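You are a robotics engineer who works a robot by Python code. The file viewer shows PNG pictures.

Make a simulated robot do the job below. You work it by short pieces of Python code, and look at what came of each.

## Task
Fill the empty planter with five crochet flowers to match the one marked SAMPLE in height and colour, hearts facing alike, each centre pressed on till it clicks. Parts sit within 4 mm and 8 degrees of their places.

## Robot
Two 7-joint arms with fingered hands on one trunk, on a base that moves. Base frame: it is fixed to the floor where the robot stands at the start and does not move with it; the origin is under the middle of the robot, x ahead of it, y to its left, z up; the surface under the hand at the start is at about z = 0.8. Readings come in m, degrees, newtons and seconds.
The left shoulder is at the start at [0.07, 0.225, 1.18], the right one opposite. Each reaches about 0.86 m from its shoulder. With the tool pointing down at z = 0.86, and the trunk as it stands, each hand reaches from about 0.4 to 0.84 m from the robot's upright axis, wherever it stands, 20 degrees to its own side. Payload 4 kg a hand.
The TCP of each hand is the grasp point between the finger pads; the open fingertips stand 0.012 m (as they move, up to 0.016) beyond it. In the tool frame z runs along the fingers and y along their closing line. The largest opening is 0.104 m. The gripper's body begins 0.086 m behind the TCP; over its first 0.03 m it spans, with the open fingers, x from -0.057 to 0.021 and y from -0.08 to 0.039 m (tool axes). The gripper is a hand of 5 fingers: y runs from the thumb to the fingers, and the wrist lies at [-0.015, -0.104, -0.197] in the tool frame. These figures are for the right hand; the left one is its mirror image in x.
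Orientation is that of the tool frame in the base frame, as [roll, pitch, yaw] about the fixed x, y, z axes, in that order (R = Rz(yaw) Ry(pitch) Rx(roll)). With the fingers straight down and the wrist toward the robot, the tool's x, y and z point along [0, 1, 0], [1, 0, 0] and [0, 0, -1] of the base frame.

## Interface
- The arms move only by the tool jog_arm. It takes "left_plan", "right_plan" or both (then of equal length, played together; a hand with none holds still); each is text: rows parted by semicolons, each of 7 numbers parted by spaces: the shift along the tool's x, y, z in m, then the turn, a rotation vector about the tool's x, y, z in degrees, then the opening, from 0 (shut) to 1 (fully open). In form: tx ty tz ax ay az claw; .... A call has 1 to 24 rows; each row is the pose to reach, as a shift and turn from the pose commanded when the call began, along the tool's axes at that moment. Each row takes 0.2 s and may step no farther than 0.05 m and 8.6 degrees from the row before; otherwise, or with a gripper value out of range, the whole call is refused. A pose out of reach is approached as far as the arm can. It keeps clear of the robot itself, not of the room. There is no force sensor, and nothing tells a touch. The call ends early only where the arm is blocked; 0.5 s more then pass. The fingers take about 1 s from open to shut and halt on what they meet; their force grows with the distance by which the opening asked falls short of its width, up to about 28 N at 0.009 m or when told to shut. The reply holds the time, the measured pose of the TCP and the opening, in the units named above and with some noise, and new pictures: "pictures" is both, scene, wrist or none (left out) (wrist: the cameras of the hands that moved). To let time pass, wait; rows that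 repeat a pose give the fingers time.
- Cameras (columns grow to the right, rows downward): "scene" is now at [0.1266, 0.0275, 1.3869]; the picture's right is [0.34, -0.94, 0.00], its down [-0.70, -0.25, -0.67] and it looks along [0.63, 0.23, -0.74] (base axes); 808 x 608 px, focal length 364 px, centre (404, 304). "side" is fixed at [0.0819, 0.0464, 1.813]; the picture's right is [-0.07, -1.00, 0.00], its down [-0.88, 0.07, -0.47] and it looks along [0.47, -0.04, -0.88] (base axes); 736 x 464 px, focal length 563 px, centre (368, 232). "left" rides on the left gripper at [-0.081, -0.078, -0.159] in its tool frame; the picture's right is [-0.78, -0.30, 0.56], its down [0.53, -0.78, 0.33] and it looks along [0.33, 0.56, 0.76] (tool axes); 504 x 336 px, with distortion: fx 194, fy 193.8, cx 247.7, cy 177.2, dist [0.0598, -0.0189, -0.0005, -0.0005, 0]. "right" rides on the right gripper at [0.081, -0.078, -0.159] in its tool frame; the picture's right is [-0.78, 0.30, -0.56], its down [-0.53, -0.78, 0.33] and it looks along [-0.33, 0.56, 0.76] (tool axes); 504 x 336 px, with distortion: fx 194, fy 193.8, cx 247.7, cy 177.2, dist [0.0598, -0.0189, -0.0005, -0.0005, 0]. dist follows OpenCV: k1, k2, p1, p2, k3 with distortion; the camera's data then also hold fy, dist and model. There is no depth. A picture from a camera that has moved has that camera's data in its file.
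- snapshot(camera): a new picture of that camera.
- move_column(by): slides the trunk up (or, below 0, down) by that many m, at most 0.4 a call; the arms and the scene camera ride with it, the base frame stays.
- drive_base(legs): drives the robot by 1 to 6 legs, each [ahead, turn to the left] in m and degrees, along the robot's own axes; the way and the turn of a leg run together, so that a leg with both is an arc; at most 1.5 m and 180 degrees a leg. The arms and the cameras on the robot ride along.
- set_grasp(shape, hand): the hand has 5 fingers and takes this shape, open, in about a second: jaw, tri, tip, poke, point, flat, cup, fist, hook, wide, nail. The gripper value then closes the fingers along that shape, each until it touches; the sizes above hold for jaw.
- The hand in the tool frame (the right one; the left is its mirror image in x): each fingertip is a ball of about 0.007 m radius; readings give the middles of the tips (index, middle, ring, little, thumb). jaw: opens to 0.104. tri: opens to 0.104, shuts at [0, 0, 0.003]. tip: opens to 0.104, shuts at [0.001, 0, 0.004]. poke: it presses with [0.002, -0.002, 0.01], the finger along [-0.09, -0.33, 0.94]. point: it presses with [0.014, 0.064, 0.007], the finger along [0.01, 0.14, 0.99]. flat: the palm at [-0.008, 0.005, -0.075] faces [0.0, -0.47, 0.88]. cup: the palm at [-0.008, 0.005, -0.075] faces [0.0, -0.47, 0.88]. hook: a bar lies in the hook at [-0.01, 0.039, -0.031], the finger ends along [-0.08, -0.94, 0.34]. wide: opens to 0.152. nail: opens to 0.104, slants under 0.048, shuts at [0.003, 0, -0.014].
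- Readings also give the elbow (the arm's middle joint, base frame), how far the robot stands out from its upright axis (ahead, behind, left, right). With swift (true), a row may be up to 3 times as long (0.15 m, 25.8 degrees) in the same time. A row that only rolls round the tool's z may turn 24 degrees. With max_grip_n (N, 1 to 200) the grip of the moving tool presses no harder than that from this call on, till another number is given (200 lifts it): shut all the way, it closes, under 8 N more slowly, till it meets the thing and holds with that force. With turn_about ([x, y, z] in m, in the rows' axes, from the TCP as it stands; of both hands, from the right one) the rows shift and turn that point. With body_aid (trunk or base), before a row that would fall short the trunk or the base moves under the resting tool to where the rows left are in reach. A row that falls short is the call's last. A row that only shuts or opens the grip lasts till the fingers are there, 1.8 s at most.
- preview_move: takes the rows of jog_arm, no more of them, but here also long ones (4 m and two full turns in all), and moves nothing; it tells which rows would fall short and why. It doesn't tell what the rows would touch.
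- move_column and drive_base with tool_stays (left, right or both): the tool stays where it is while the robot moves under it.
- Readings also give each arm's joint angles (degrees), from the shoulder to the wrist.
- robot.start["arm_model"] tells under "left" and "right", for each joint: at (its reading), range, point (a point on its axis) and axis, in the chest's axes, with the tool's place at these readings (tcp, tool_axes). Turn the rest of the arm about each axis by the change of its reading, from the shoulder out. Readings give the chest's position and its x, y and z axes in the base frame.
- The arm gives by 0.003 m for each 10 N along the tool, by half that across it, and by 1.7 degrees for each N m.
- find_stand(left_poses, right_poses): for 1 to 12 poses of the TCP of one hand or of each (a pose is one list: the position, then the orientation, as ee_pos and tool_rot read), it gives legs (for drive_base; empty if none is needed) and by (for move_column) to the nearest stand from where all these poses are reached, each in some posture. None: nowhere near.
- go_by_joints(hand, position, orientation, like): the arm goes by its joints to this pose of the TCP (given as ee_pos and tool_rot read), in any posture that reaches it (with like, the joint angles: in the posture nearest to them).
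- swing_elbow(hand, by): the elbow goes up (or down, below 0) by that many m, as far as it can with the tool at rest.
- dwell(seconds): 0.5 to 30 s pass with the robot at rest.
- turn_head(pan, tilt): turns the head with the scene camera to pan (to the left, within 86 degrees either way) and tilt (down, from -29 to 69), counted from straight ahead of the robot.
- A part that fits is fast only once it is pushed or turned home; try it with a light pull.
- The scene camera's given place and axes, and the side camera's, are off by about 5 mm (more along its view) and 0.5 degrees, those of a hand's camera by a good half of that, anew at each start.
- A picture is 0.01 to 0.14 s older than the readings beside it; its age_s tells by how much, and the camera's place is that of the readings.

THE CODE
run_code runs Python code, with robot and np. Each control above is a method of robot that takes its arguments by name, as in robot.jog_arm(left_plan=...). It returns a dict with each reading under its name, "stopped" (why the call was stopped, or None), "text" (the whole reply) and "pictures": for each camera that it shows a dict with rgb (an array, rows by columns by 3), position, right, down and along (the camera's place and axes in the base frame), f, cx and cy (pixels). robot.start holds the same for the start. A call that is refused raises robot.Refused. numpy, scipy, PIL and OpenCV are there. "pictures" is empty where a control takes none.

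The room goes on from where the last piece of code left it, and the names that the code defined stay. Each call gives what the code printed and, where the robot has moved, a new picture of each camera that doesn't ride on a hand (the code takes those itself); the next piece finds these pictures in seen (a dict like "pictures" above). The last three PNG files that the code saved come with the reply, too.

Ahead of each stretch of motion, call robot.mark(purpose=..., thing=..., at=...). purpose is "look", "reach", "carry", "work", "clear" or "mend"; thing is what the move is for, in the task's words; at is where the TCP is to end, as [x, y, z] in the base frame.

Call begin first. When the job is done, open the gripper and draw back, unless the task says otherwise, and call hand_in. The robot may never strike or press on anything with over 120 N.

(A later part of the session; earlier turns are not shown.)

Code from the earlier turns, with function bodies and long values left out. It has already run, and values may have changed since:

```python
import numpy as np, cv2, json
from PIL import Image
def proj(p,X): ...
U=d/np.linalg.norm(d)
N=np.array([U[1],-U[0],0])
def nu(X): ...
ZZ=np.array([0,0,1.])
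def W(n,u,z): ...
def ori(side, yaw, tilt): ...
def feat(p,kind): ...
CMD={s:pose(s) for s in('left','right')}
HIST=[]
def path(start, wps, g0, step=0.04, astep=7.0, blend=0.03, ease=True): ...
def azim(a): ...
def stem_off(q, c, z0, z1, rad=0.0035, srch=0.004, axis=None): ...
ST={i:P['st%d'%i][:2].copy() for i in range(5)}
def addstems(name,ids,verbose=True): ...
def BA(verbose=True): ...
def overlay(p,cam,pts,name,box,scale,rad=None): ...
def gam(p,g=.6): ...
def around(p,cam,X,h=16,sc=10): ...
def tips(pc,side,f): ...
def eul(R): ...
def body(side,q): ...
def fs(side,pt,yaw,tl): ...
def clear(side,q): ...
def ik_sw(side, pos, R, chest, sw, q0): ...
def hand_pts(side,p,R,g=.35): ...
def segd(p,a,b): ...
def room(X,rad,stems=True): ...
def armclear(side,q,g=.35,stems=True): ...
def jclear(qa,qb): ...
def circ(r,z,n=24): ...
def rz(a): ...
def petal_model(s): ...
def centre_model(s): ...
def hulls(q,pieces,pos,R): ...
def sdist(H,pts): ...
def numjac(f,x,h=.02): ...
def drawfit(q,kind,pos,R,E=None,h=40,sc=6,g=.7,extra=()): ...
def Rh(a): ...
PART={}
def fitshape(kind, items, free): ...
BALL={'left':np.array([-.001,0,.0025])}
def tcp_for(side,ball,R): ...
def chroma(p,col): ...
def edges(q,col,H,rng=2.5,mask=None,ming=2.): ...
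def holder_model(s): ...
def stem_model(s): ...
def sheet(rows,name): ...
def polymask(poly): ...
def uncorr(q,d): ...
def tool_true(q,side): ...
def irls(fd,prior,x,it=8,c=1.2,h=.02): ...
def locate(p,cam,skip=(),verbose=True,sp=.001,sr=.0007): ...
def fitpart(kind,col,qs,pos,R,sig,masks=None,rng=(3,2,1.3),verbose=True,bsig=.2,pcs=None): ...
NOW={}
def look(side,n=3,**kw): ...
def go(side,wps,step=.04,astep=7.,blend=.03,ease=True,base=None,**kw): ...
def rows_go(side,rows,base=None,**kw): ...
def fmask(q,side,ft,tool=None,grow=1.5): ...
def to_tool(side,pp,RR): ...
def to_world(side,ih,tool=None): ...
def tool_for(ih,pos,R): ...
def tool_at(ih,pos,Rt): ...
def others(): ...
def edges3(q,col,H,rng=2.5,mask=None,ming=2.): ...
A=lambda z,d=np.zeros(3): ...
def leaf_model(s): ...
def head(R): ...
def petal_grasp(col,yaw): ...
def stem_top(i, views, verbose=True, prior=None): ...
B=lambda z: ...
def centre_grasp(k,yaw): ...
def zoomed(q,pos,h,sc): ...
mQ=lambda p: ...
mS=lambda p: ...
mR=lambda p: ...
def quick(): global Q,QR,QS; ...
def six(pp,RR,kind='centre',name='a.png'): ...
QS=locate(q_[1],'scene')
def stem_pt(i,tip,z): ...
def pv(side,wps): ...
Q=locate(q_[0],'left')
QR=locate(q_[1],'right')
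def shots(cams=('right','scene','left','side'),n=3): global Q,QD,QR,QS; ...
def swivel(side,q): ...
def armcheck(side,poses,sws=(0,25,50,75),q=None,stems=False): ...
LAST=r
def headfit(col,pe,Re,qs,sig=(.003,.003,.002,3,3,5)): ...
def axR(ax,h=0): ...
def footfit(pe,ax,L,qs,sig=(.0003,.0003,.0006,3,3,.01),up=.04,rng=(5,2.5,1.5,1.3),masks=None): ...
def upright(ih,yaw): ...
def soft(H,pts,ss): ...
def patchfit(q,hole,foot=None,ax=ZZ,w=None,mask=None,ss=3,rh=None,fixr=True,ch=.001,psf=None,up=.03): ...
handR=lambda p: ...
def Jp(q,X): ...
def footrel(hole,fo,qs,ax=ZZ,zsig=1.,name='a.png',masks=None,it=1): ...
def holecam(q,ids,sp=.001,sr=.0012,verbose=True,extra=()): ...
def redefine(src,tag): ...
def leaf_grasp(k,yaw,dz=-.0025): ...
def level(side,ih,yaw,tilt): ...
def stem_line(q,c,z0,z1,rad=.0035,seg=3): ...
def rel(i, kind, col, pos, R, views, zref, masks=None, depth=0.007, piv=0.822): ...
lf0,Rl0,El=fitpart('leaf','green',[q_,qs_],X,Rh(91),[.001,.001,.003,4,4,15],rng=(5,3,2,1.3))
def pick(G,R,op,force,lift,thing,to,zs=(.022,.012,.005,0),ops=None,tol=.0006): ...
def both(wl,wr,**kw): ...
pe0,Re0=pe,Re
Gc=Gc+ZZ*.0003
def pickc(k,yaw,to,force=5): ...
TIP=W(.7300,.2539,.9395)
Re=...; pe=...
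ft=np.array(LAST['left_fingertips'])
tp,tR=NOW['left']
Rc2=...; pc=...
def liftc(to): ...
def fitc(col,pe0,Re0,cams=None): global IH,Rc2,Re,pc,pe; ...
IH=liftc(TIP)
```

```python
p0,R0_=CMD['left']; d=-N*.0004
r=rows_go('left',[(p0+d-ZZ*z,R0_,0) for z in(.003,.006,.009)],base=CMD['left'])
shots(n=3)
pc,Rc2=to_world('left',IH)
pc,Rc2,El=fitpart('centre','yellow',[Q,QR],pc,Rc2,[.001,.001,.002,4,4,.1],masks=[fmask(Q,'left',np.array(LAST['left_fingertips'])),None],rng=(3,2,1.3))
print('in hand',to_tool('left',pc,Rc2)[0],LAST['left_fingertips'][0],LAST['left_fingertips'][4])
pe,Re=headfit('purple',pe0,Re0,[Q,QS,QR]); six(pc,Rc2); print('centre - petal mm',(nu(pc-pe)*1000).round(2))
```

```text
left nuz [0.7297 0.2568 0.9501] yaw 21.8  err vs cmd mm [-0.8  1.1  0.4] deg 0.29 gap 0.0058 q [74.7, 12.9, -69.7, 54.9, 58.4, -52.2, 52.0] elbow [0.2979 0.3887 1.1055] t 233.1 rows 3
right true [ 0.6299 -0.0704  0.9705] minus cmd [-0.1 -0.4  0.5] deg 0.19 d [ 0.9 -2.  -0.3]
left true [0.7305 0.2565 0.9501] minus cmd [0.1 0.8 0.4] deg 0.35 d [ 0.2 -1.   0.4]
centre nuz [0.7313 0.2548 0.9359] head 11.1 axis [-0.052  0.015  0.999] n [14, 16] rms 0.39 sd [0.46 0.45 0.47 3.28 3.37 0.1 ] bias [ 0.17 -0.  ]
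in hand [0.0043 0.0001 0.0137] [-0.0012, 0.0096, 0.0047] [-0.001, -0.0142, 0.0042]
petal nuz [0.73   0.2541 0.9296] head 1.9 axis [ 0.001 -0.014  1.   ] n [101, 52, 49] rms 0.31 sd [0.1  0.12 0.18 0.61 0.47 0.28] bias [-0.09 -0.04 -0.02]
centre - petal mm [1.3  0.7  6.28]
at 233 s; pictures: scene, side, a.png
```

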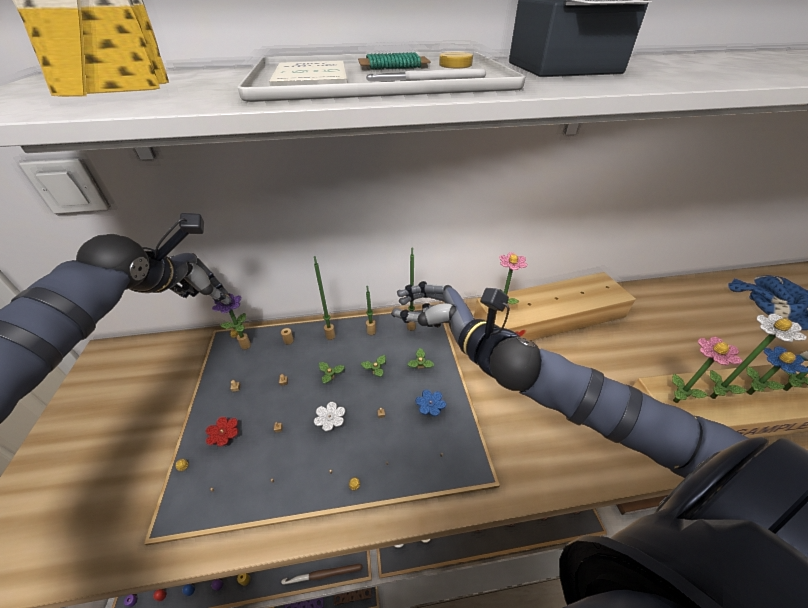

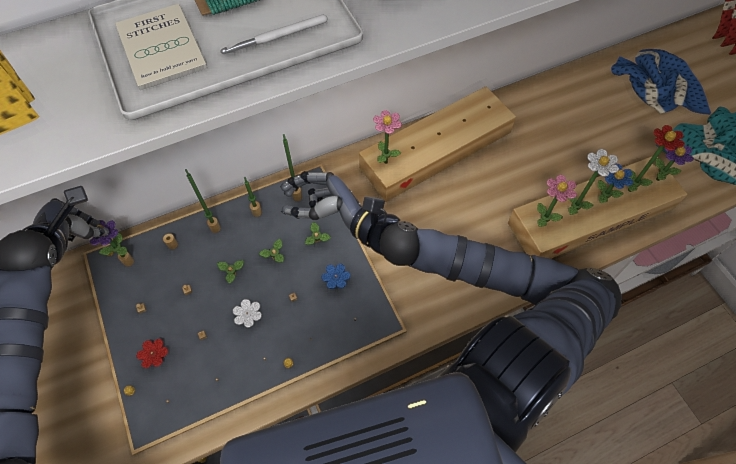

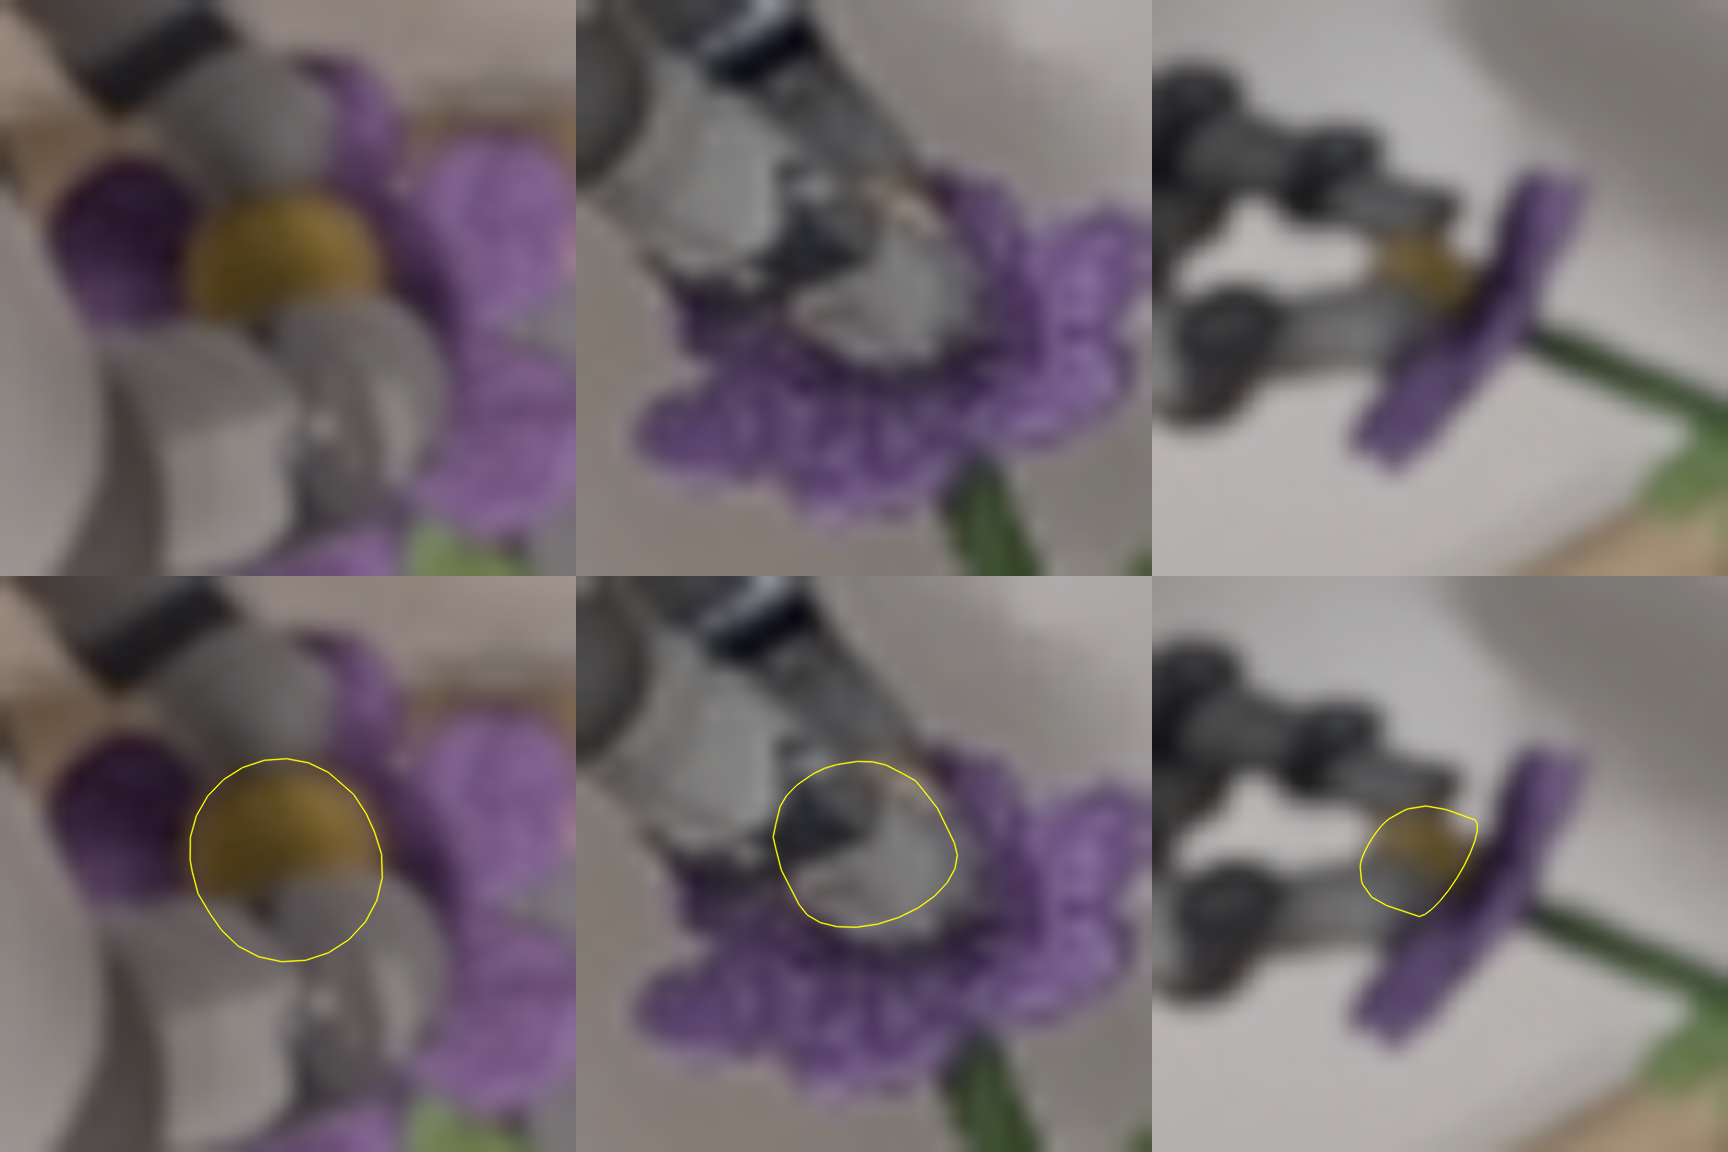

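```python
p0,R0_=CMD['left']; d=-N*.0008-U*.0004
robot.mark(purpose='work',thing='yellow centre of the purple flower',at=(NOW['left'][0]-ZZ*.005).tolist())
r=rows_go('left',[(p0+d-ZZ*z,R0_,0) for z in(.002,.004,.006,.008,.009)],base=CMD['left'],max_grip_n=14)
shots(n=3)
pc,Rc2,El=fitpart('centre','yellow',[Q,QR],pe+ZZ*.0025,np.eye(3),[.001,.001,.002,4,4,.1],masks=[fmask(Q,'left',np.array(LAST['left_fingertips'])),None],rng=(3,2,1.3))
print('in hand',to_tool('left',pc,Rc2)[0],LAST['left_fingertips'][0],LAST['left_fingertips'][4])
pe,Re=headfit('purple',pe0,Re0,[Q,QS,QR]); six(pc,Rc2); print('centre - petal mm',(nu(pc-pe)*1000).round(2))
```

```text
left nuz [0.7302 0.2535 0.9445] yaw 21.8  err vs cmd mm [ 0.6 -1.8  3.8] deg 0.19 gap 0.0059 q [74.0, 12.9, -69.7, 54.9, 57.9, -51.5, 52.2] elbow [0.296  0.3894 1.0987] t 234.6 rows 5
right true [ 0.6293 -0.0708  0.9712] minus cmd [-0.7 -0.8  1.2] deg 0.23 d [-0.3 -1.1 -0. ]
left true [0.7296 0.2533 0.9436] minus cmd [-0.1 -2.   2.9] deg 0.31 d [ 0.7 -0.9 -0. ]
centre nuz [0.7283 0.2549 0.9313] head -20.6 axis [-0.025  0.022  0.999] n [0, 8] rms 0.35 sd [0.63 0.98 0.81 3.81 3.8  0.1 ] bias [0.   0.03]
in hand [ 0.0069 -0.0006  0.0103] [-0.0021, 0.0097, 0.0049] [-0.0017, -0.0134, 0.003]
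petal nuz [0.7293 0.2613 0.929 ] head -5.7 axis [-0.021  0.059  0.998] n [30, 38, 35] rms 0.31 sd [0.17 0.24 0.24 0.68 0.66 0.65] bias [-0.09 -0.02 -0.09]
centre - petal mm [-0.95 -6.47  2.33]
at 235 s; pictures: scene, side, a.png
```

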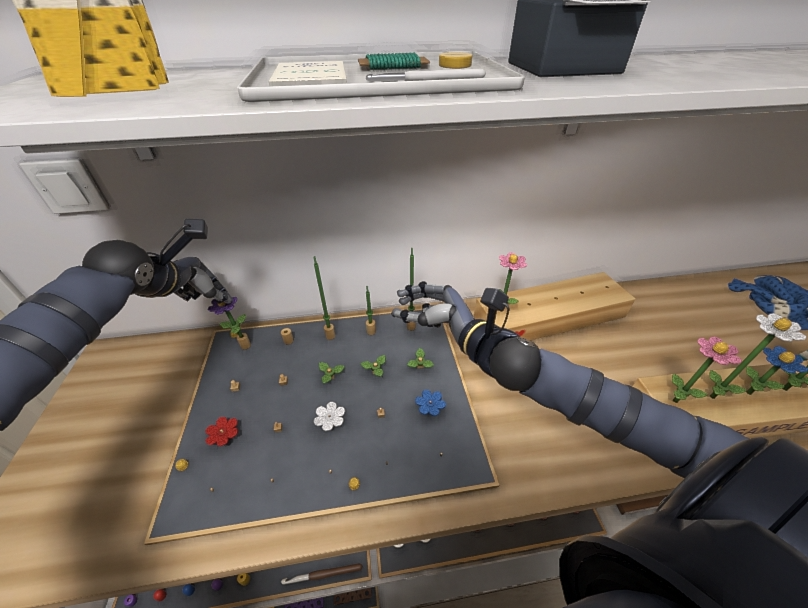

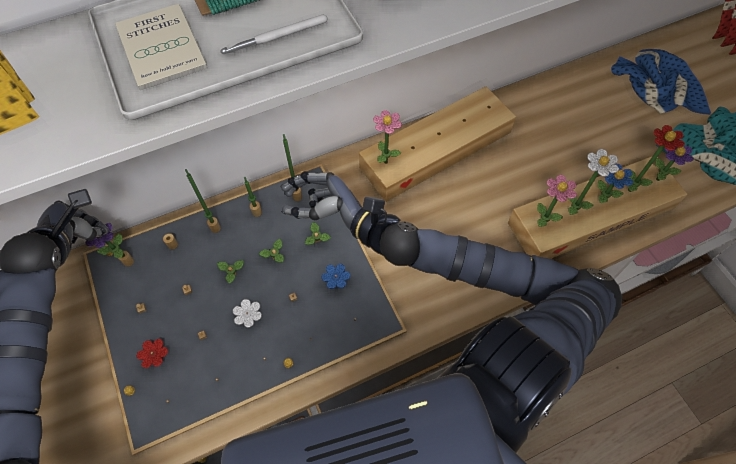

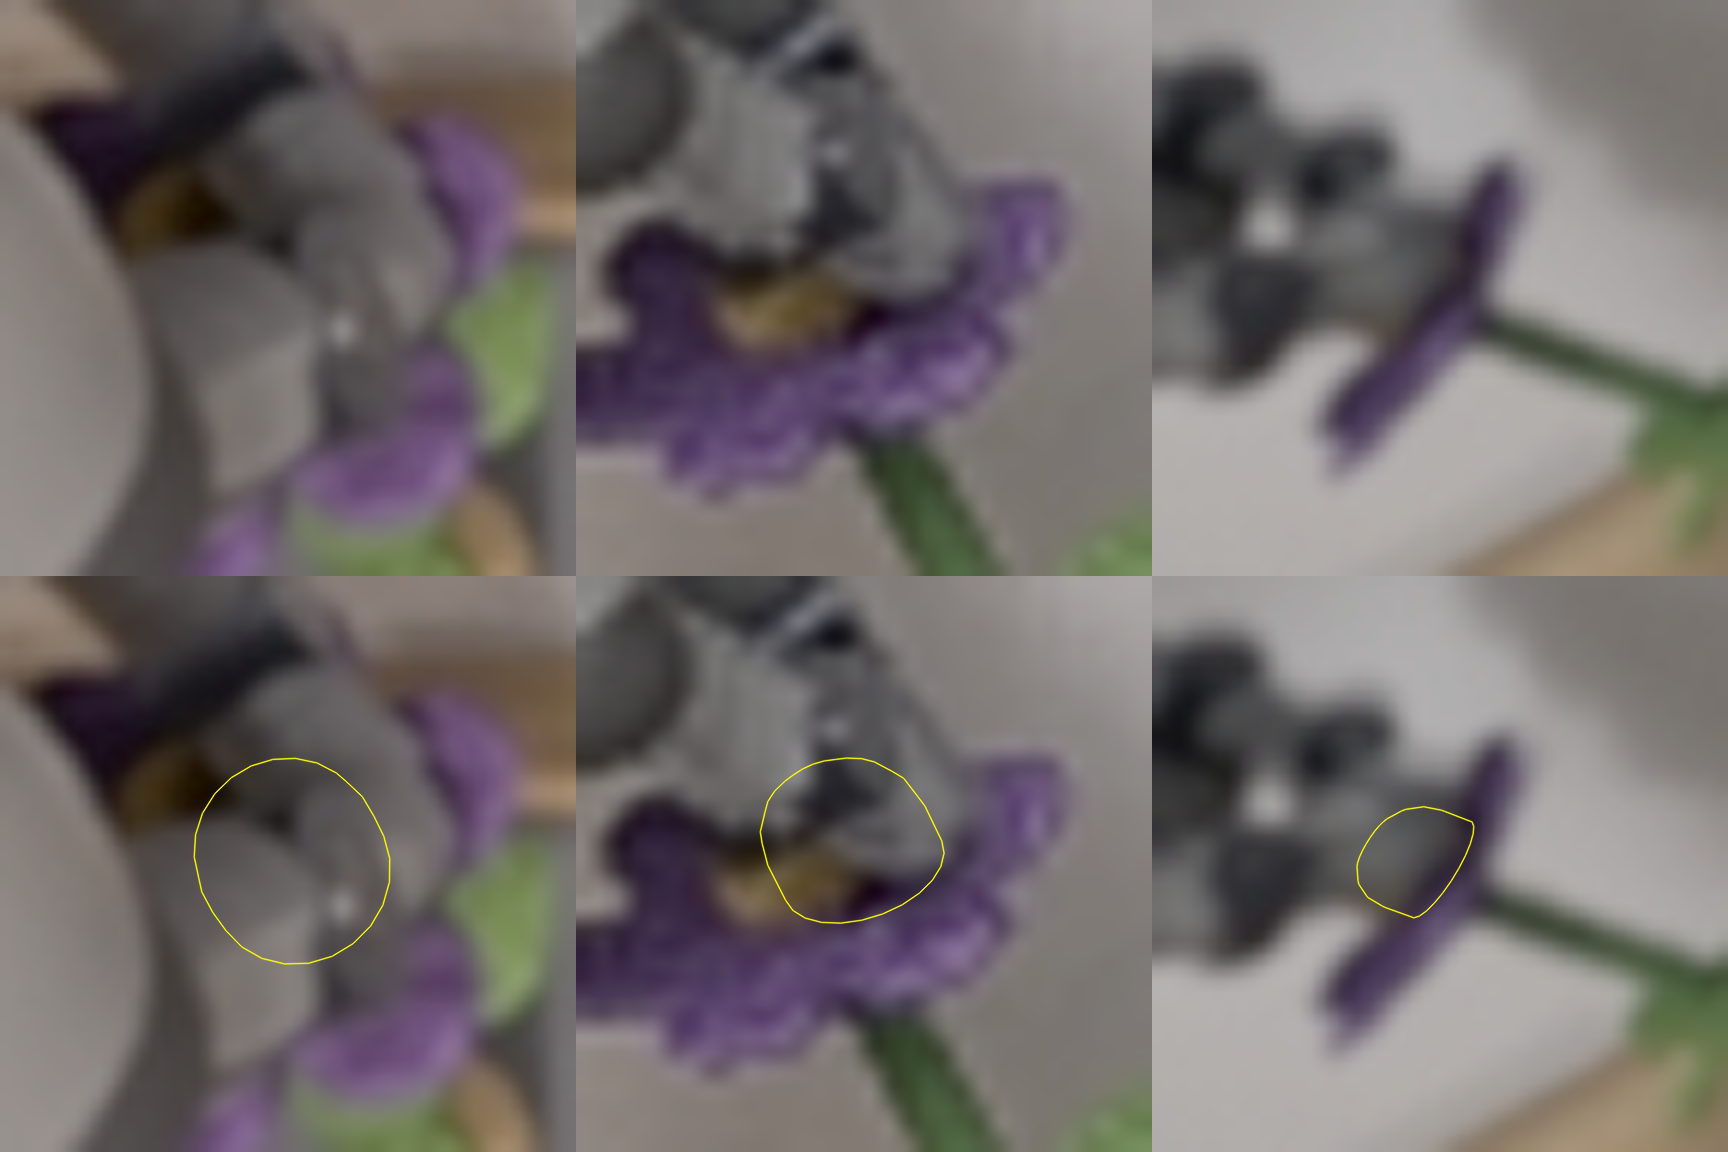

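```python
p0,R0_=CMD['left']
robot.mark(purpose='mend',thing='yellow centre of the purple flower',at=(p0+ZZ*.016).tolist())
r=rows_go('left',[(p0+ZZ*.005,R0_,0),(p0+ZZ*.012,R0_,0),(p0+ZZ*.018,R0_,.15),(p0+ZZ*.021,R0_,.28)],base=CMD['left'],max_grip_n=5)
shots(n=4)
def headstate(col,pe0,Re0,qs=None):
    global pe,Re,pc,Rc2
    qs=qs or [Q,QS,QR]; mk=[fmask(q,'left',np.array(LAST['left_fingertips']),tool=NOW['left']) for q in qs]
    pe,Re,_=fitpart('petal',col,qs,pe0,Re0,[.003,.003,.002,3,3,8],masks=mk,rng=(6,4,2,1.3))
    pc,Rc2,El=fitpart('centre','yellow',qs,pe+Re[:,2]*.003,Re,[.0007,.0007,.003,3,3,.1],masks=mk,rng=(4,2,1.3))
    six(pc,Rc2); print('centre - petal mm',(nu(pc-pe)*1000).round(2))
headstate('purple',pe0,Rh(-3))
```

```text
left nuz [0.7297 0.2561 0.9619] yaw 21.8  err vs cmd mm [0.1 0.8 0.2] deg 0.34 gap 0.026 q [76.5, 13.4, -70.8, 55.7, 59.8, -53.0, 52.8] elbow [0.2986 0.3928 1.1129] t 236.1 rows 4
right true [ 0.6302 -0.0702  0.9705] minus cmd [ 0.2 -0.2  0.5] deg 0.15 d [-0.6 -0.7  0.1]
left true [0.7301 0.2552 0.9617] minus cmd [ 0.4 -0.1 -0.1] deg 0.36 d [ 0.9 -0.4  0.2]
petal nuz [0.7302 0.2535 0.9295] head -9.5 axis [-0.02  -0.023  1.   ] n [98, 53, 50] rms 0.26 sd [0.11 0.11 0.18 0.59 0.46 0.3 ] bias [-0.17  0.   -0.14]
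centre nuz [0.7309 0.2534 0.9307] head -9.5 axis [-0.041 -0.011  0.999] n [31, 11, 23] rms 0.25 sd [0.28 0.24 0.34 2.41 2.44 0.1 ] bias [ 0.24  0.13 -0.02]
centre - petal mm [ 0.68 -0.17  1.23]
at 236 s; pictures: scene, side, a.png
```

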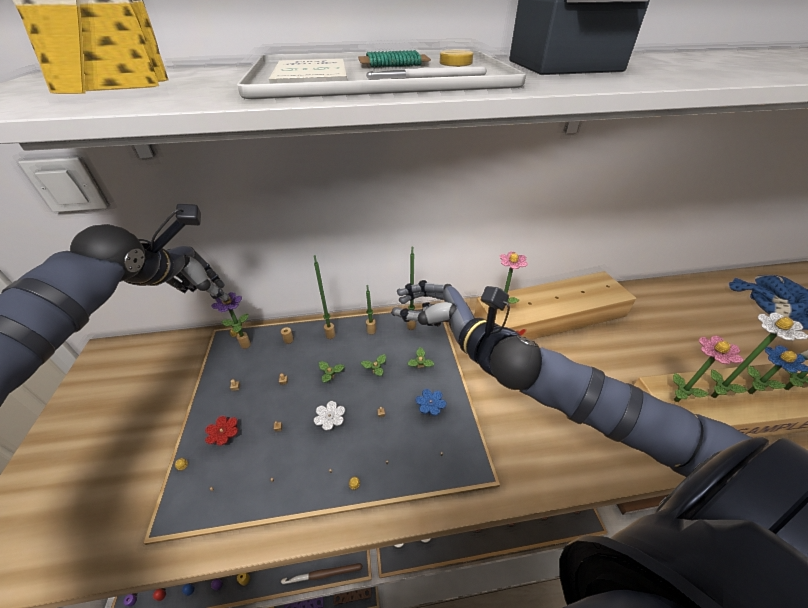

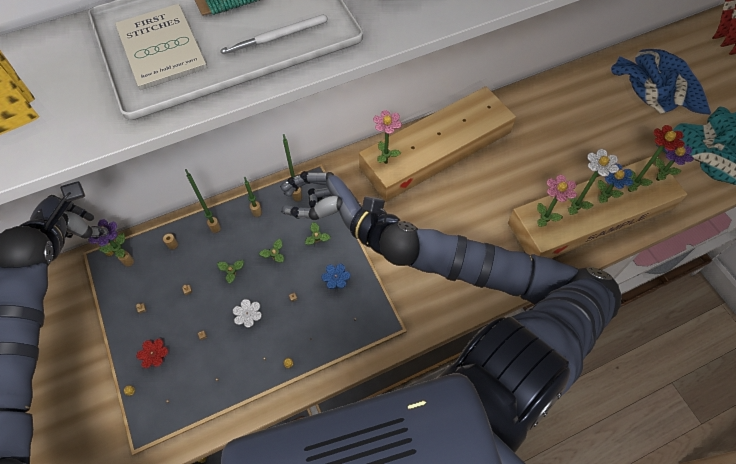

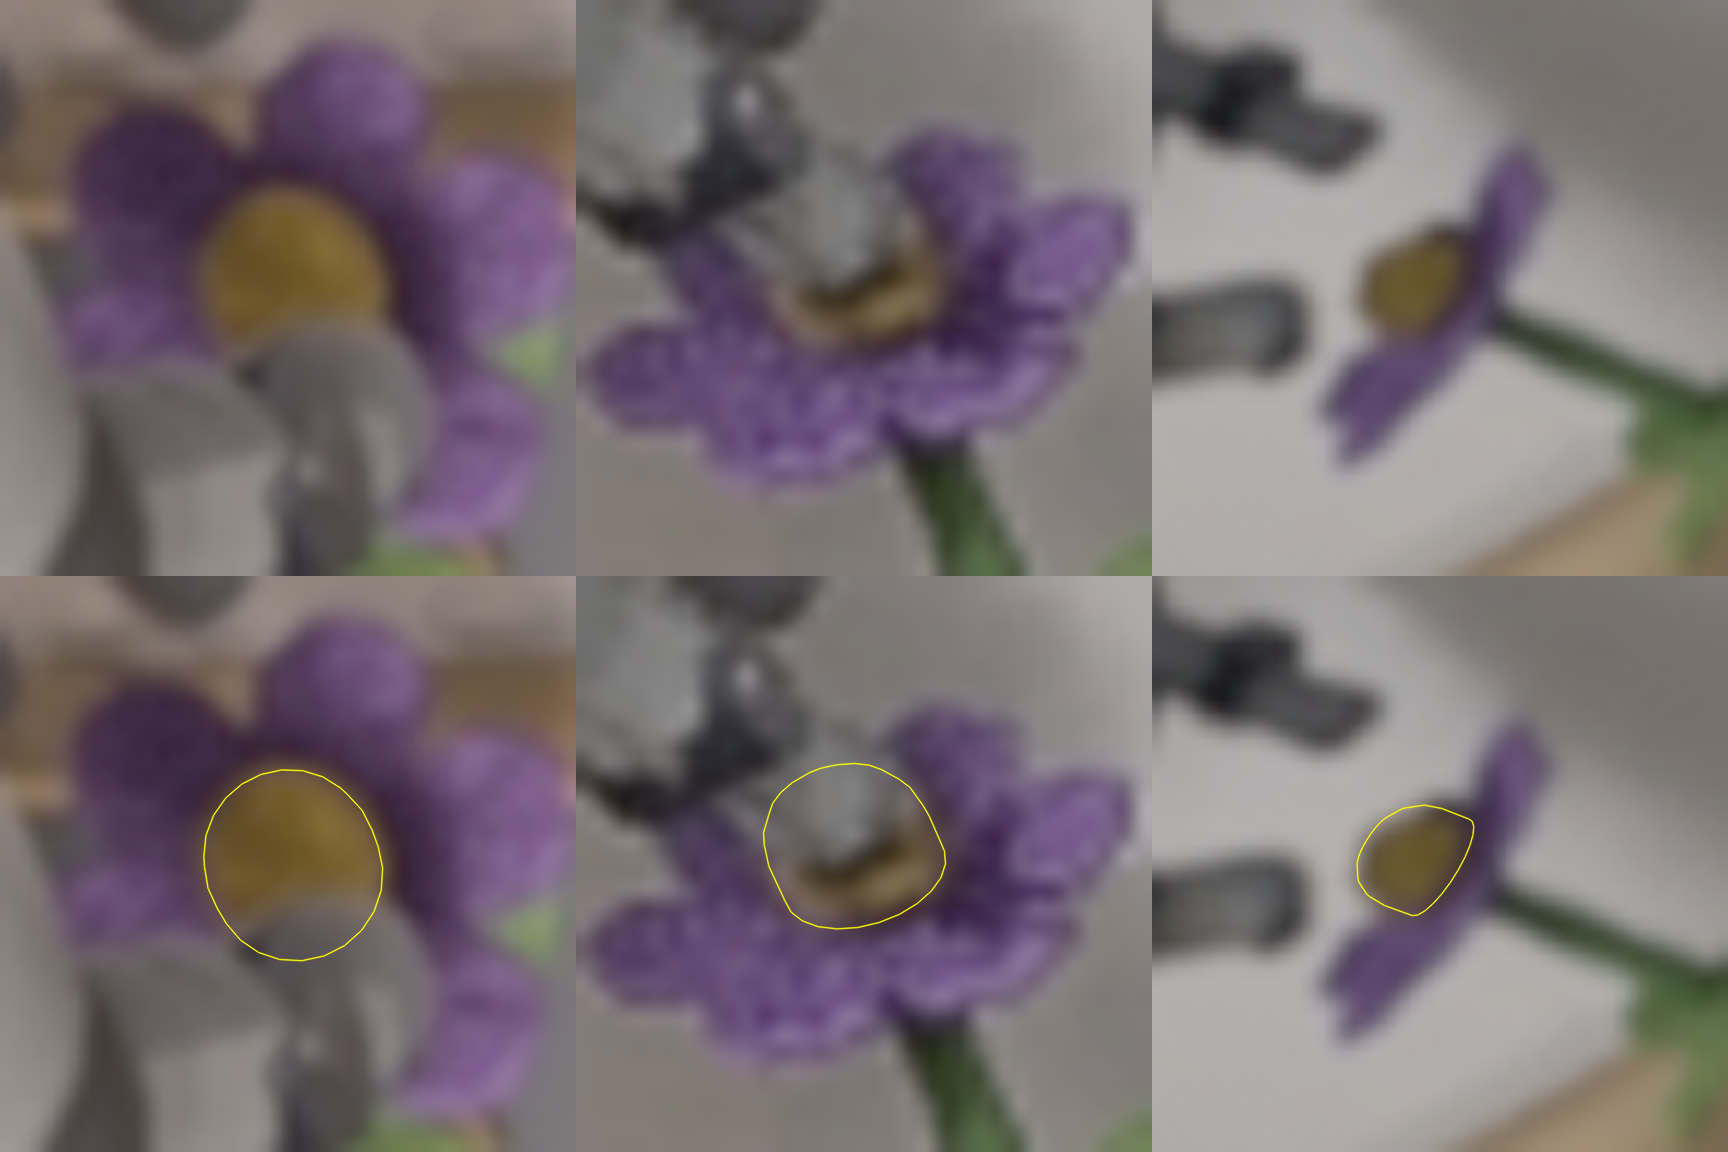

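```python
BC=np.array([-.0019,-.0012,.003])
def pulltest(col,i,yaw=None,Rk=None):
    Rk=NOW['left'][1] if Rk is None else Rk; c=(pe+pc)/2; c[2]=pe[2]+.0088; G=c-Rk@BC; p0=NOW['left'][0]
    robot.mark(purpose='work',thing='yellow centre of the %s flower'%col,at=G.tolist())
    q0=QR; r=rows_go('left',[(G+ZZ*.008,Rk,.28),(G+ZZ*.002,Rk,.28),(G,Rk,.28),(G,Rk,0)],max_grip_n=5); print(r['left_fingertips'][0],r['left_fingertips'][4])
    r=rows_go('left',[(G+ZZ*.003,Rk,0),(G+ZZ*.007,Rk,0)],base=CMD['left']); print(r['left_fingertips'][0],r['left_fingertips'][4])
    shots(n=3); return G,Rk,q0
QSa=QS
G,Rk,QRa=pulltest('purple',0)
pe2,Re2=headfit('purple',pe+ZZ*.005,Re,[QS,QR],sig=(.003,.003,.004,3,3,5))
lf1,Rl1,_=fitpart('leaf','green',[QS,QR],lf0+ZZ*.003,Rl0,[.002,.002,.004,4,4,10],rng=(4,2,1.3))
X=pe-ZZ*.03
sheet([[drawfit(QRa,None,X,Re,h=35,sc=8),drawfit(QR,None,X,Re,h=35,sc=8)],[drawfit(QSa,None,X,Re,h=35,sc=8),drawfit(QS,None,X,Re,h=35,sc=8)]],'a.png')
```

```text
left nuz [0.7295 0.2551 0.9443] yaw 21.8  err vs cmd mm [-1.  -1.6  4.1] deg 0.26 gap 0.0144 q [74.8, 13.1, -70.9, 54.7, 59.0, -51.0, 52.3] elbow [0.2966 0.3869 1.1039] t 237.7 rows 4
[-0.0009, 0.0136, 0.0047] [-0.0007, -0.0163, 0.0029]
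left nuz [0.7295 0.255  0.9485] yaw 21.8  err vs cmd mm [-1.  -1.6  1.3] deg 0.22 gap 0.0065 q [75.1, 13.3, -70.7, 55.3, 59.0, -51.8, 52.5] elbow [0.296  0.3877 1.1051] t 238.8 rows 2
[-0.0014, 0.0104, 0.0047] [-0.0003, -0.0168, 0.0026]
right true [ 0.6301 -0.0704  0.9706] minus cmd [ 0.1 -0.4  0.6] deg 0.14 d [-0.5 -0.7  0.1]
left true [0.7297 0.2562 0.9476] minus cmd [-0.9 -0.4  0.4] deg 0.14 d [-1.2 -0.   1.1]
petal nuz [0.7282 0.2524 0.933 ] head -13.0 axis [-0.023 -0.015  1.   ] n [50, 45] rms 0.18 sd [0.29 0.4  0.27 0.68 0.57 0.89] bias [-0.01 -0.06]
leaf nuz [0.73   0.2539 0.8771] head 73.3 axis [-0.026 -0.023  0.999] n [59, 49] rms 0.35 sd [0.3  0.45 0.31 0.76 0.71 0.76] bias [0.02 0.3 ]
at 239 s; pictures: scene, side, a.png
```

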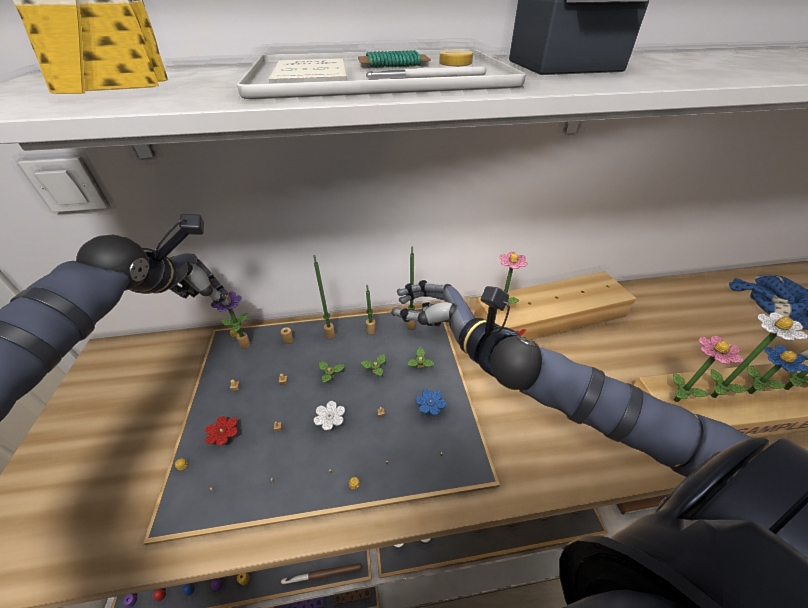

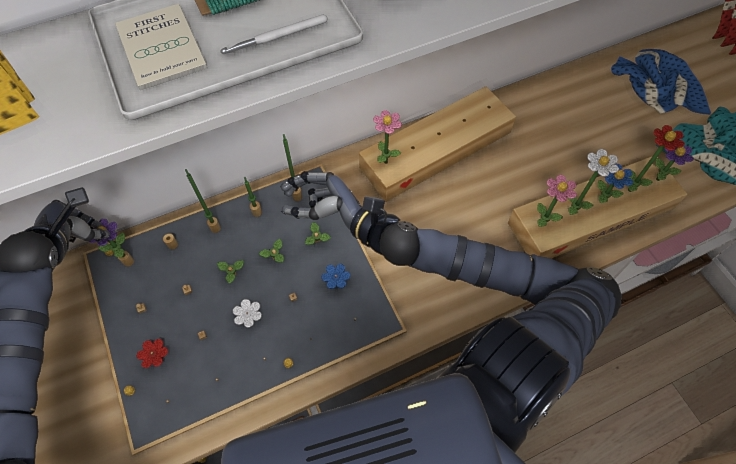

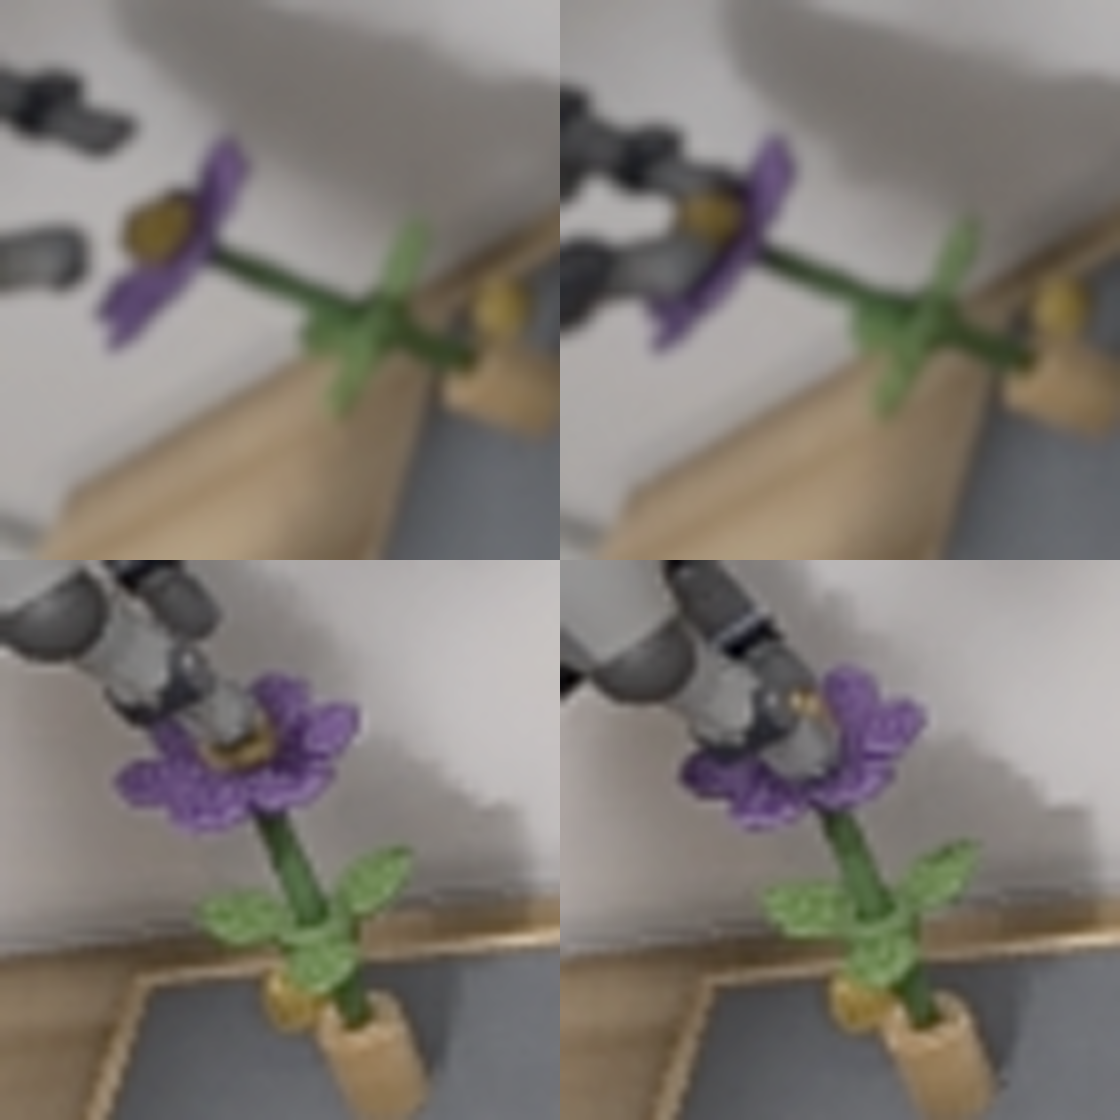

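```python
def release_top(extra):
    p0,Rk=CMD['left']; p1=p0-ZZ*.003
    rows=[(p1,Rk,0),(p1,Rk,.3)]+path((p1,Rk),[(p1+ZZ*.03,Rk,.3)]+extra,.3,.035,7.,.02)
    return rows_go('left',rows,base=CMD['left'])
PK=(W(.60,.38,.99),ori('left',5,25),.3)
robot.mark(purpose='clear',thing='purple flower',at=PK[0].tolist())
r=release_top([PK])
RG=ori('right',-35,83); BALL['right']=np.array([0,.0008,.0028])
axp=np.r_[ST[0],.900]; G=axp-RG@BALL['right']; zh=azim(55)
wr=[(W(.635,.10,.935),ori('right',-32,82),.2),(G-zh*.06+ZZ*.003,RG,.2),(G-zh*.03,RG,.2)]
print(pv('right',wr+[(G,RG,.2),(G+ZZ*.055,RG,0)]))
robot.mark(purpose='reach',thing='stem of the purple flower',at=G.tolist())
r=go('right',wr,step=.035,blend=.04)
shots(n=4)
headstate('purple',pe,Rh(-13),[Q,QS,QR])
Image.fromarray(cv2.resize(gam(QR,.7)['rgb'],None,fx=2,fy=2,interpolation=cv2.INTER_CUBIC)).save('b.png')
```

```text
left nuz [0.5982 0.3797 0.9901] yaw 5.1  err vs cmd mm [-1.8 -0.3  0.1] deg 0.10 gap 0.0307 q [70.5, 41.7, -61.8, 77.7, 83.0, -58.4, 22.6] elbow [0.1817 0.5111 1.1079] t 242.0 rows 10
every row is in reach
right nuz [0.7087 0.2291 0.9012] yaw -35.0  err vs cmd mm [-1.5  2.1  0.8] deg 0.15 gap 0.0225 q [26.3, -2.9, -32.2, 72.3, -59.8, -35.5, 157.1] elbow [ 0.314  -0.113   0.8982] t 244.6 rows 11
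right true [0.7096 0.2283 0.9019] minus cmd [-0.7  1.3  1.6] deg 0.15 d [-0.1 -1.4  0.2]
left true [0.5988 0.3806 0.9893] minus cmd [-1.2  0.6 -0.7] deg 0.06 d [-0.7 -0.5  0.9]
petal nuz [0.7291 0.2535 0.9302] head -12.6 axis [-0.008 -0.001  1.   ] n [85, 67, 50] rms 0.24 sd [0.19 0.12 0.15 0.35 0.38 0.39] bias [-0.12 -0.03  0.13]
centre nuz [0.7292 0.2529 0.9323] head -12.6 axis [ 0.008 -0.034  0.999] n [37, 29, 33] rms 0.19 sd [0.25 0.19 0.15 1.82 2.13 0.1 ] bias [-0.22 -0.12 -0.03]
centre - petal mm [ 0.07 -0.53  2.02]
at 245 s; pictures: scene, side, a.png, b.png
```

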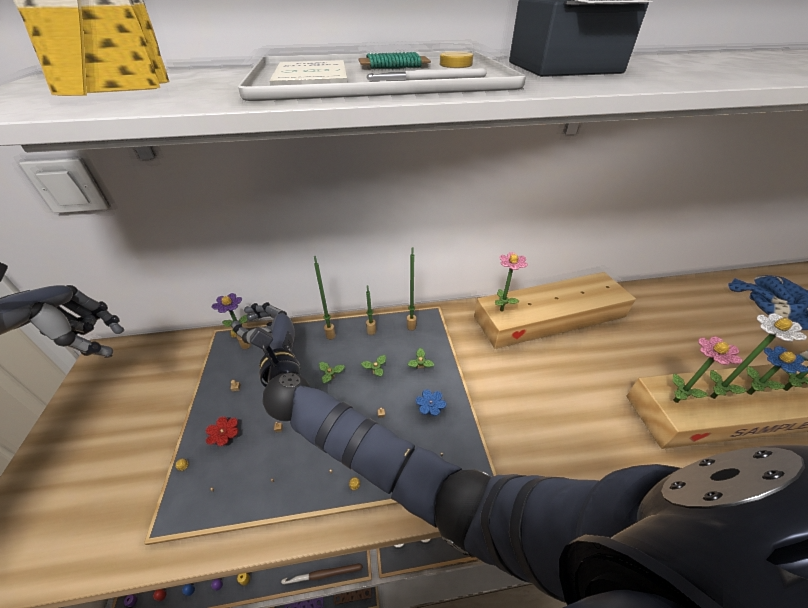

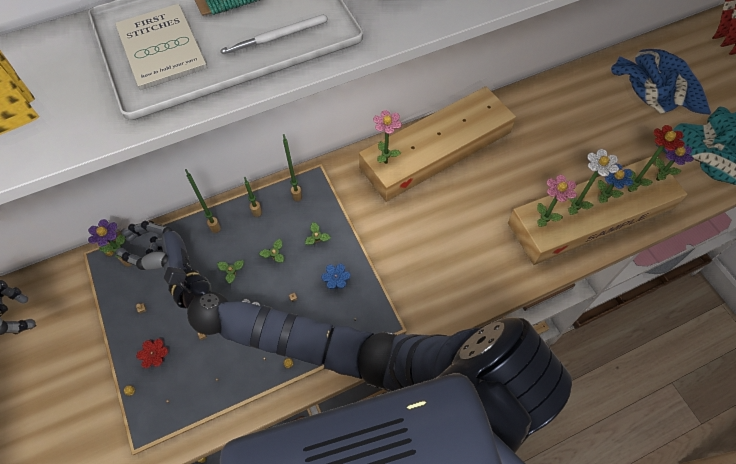

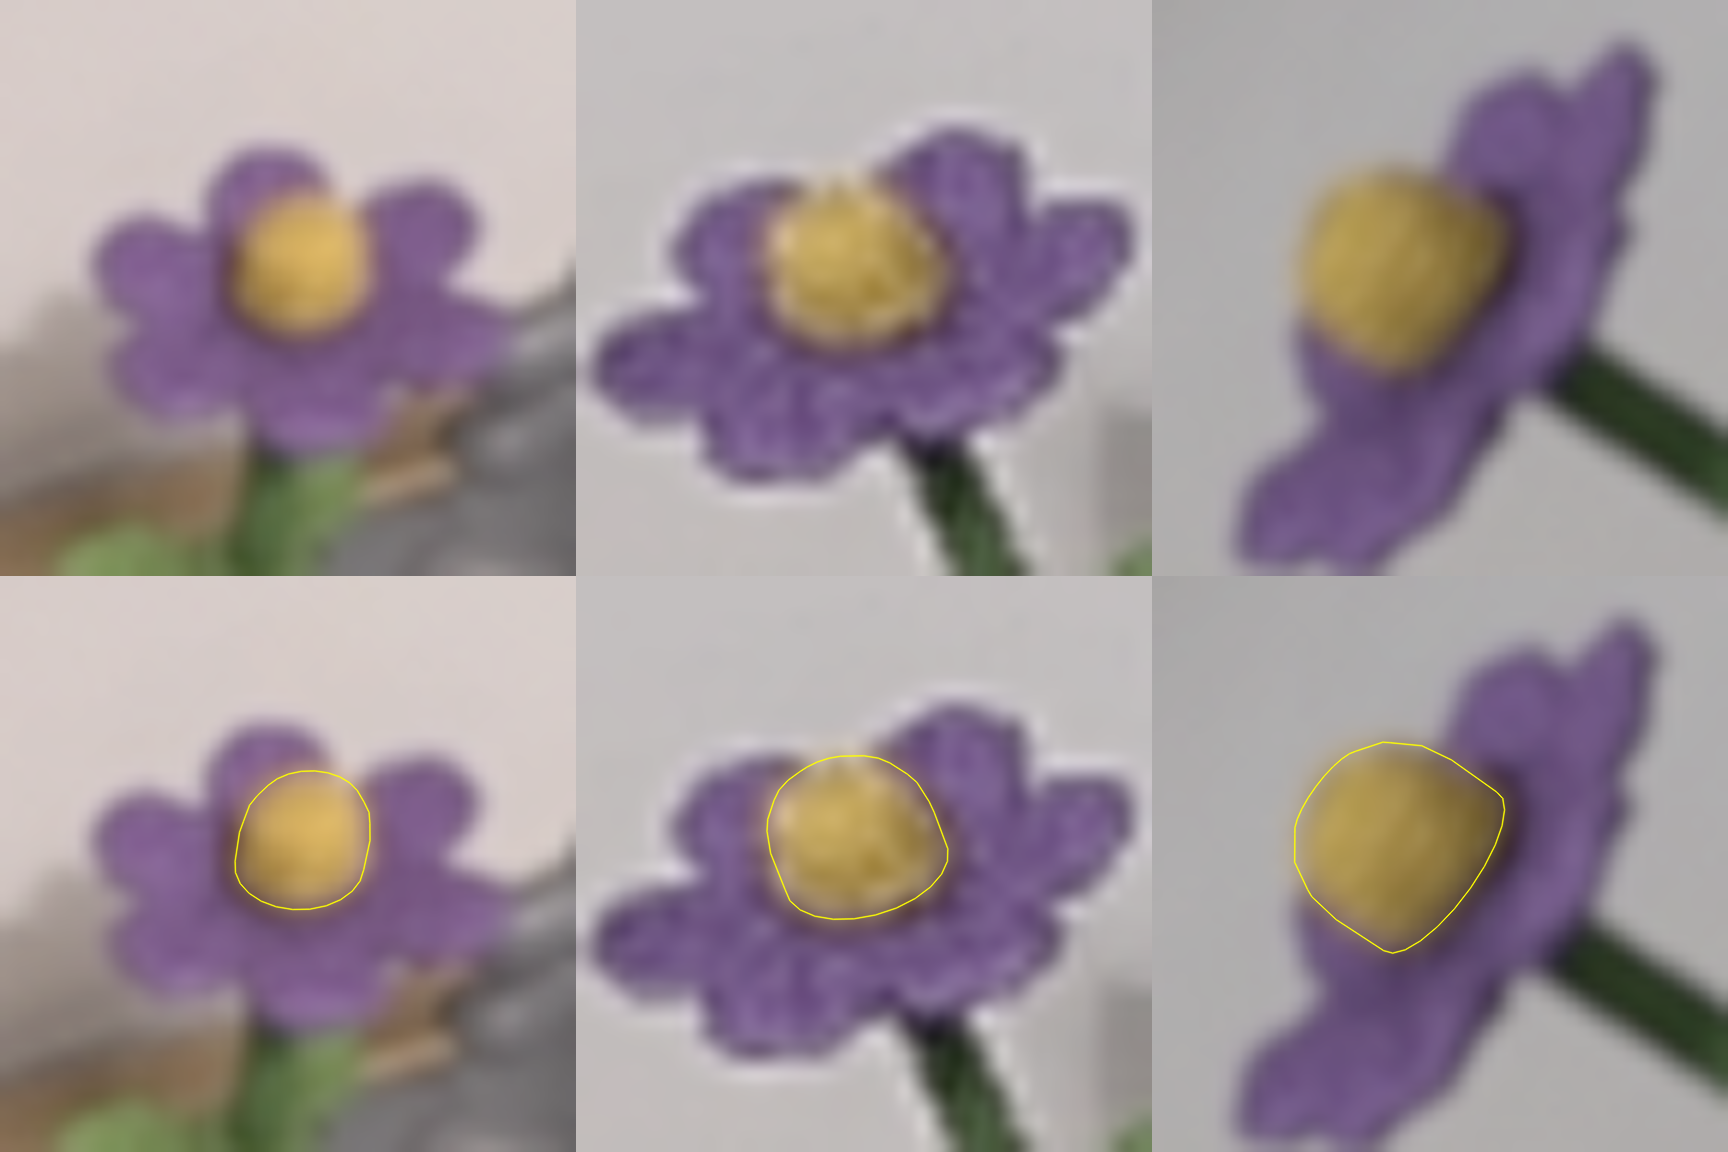

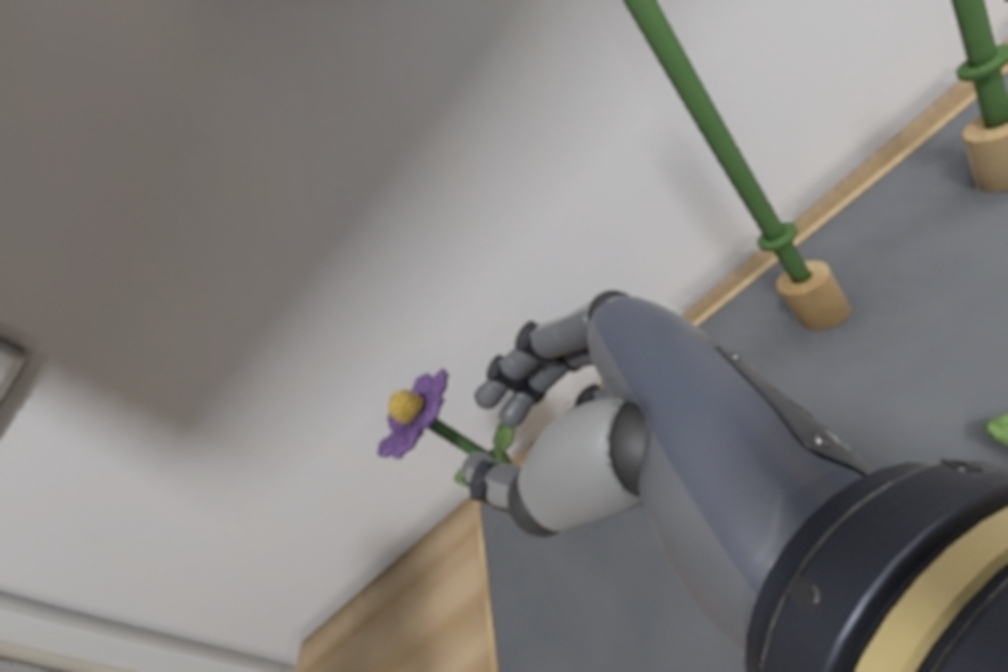

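```python
BALL['right']=np.array([0,.0008,.0026])
def grab_stem(i,col,zg,RG,op=.2):
    global pe,Re
    foot=np.r_[ST[i],.812]; sp=lambda:foot+(pe-foot)*(zg-.812)/(pe[2]-.812)
    G=sp()-RG@BALL['right']; p0=NOW['right'][0]
    r=rows_go('right',[(p0+(G-p0)*k,RG,op) for k in(.3,.65,.9,1)])
    shots(('right','scene','left'),n=3); pe,Re=headfit(col,pe,Re,[Q,QS,QR])
    G=sp()-RG@BALL['right']; e=G-NOW['right'][0]; print('off in tool mm',(RG.T@e*1000).round(2))
    if np.linalg.norm(e)>.005: print('NOT CLOSING'); return None
    e[2]=0; mv=np.linalg.norm(e)>.0006; pc_=CMD['right'][0]+(e if mv else 0)
    r=rows_go('right',([(pc_,RG,op)] if mv else [])+[(pc_,RG,0)],base=CMD['right'],max_grip_n=3)
    shots(('right','scene','left'),n=3); pe,Re=headfit(col,pe,Re,[Q,QS,QR])
    print('stem in tool',to_tool('right',sp(),Re)[0],r['right_fingertips']); 
    sheet([[drawfit(QR,None,sp(),Re,h=50,sc=6),drawfit(Q,None,sp(),Re,h=50,sc=6)]],'a.png'); return r
r=grab_stem(0,'purple',.900,RG)
```

```text
right nuz [0.7262 0.2514 0.8994] yaw -34.9  err vs cmd mm [-0.9 -0.4 -0.9] deg 0.11 gap 0.0225 q [33.9, -2.3, -39.7, 63.1, -59.7, -38.4, 166.3] elbow [ 0.3485 -0.1058  0.9171] t 245.8 rows 4
right true [0.7278 0.2514 0.8999] minus cmd [ 0.7 -0.4 -0.4] deg 0.10 d [-0.8 -1.2  1.2]
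left true [0.599  0.3806 0.9899] minus cmd [-1.   0.6 -0.1] deg 0.05 d [-1.  -0.8  0.4]
petal nuz [0.7299 0.2534 0.9295] head -12.9 axis [-0.014 -0.002  1.   ] n [88, 63, 113] rms 0.38 sd [0.14 0.13 0.11 0.26 0.24 0.33] bias [-0.1  -0.05  0.05]
off in tool mm [ 0.47 -0.27  0.18]
right nuz [0.7261 0.2513 0.8993] yaw -34.9  err vs cmd mm [-1.  -0.5 -1.1] deg 0.13 gap 0.0065 q [33.9, -2.3, -39.6, 63.2, -59.6, -38.4, 166.2] elbow [ 0.3485 -0.1058  0.9171] t 247.1 rows 1
right true [0.728  0.2513 0.8997] minus cmd [ 0.8 -0.5 -0.6] deg 0.14 d [-0.7 -1.3  1.4]
left true [0.599  0.3806 0.9898] minus cmd [-1.   0.6 -0.2] deg 0.06 d [-1.  -0.7  0.4]
petal nuz [0.7279 0.2561 0.9293] head -11.4 axis [-0.034  0.023  0.999] n [89, 65, 119] rms 0.32 sd [0.13 0.12 0.1  0.24 0.23 0.29] bias [-0.11 -0.05  0.04]
stem in tool [ 0.0007 -0.002   0.0036] [[0.0091, 0.0067, 0.0041], [-0.0089, 0.0093, 0.003], [-0.025, -0.0069, -0.0547], [-0.0356, -0.0073, -0.0623], [0.0001, -0.0138, 0.0027]]
at 247 s; pictures: scene, side, a.png
```

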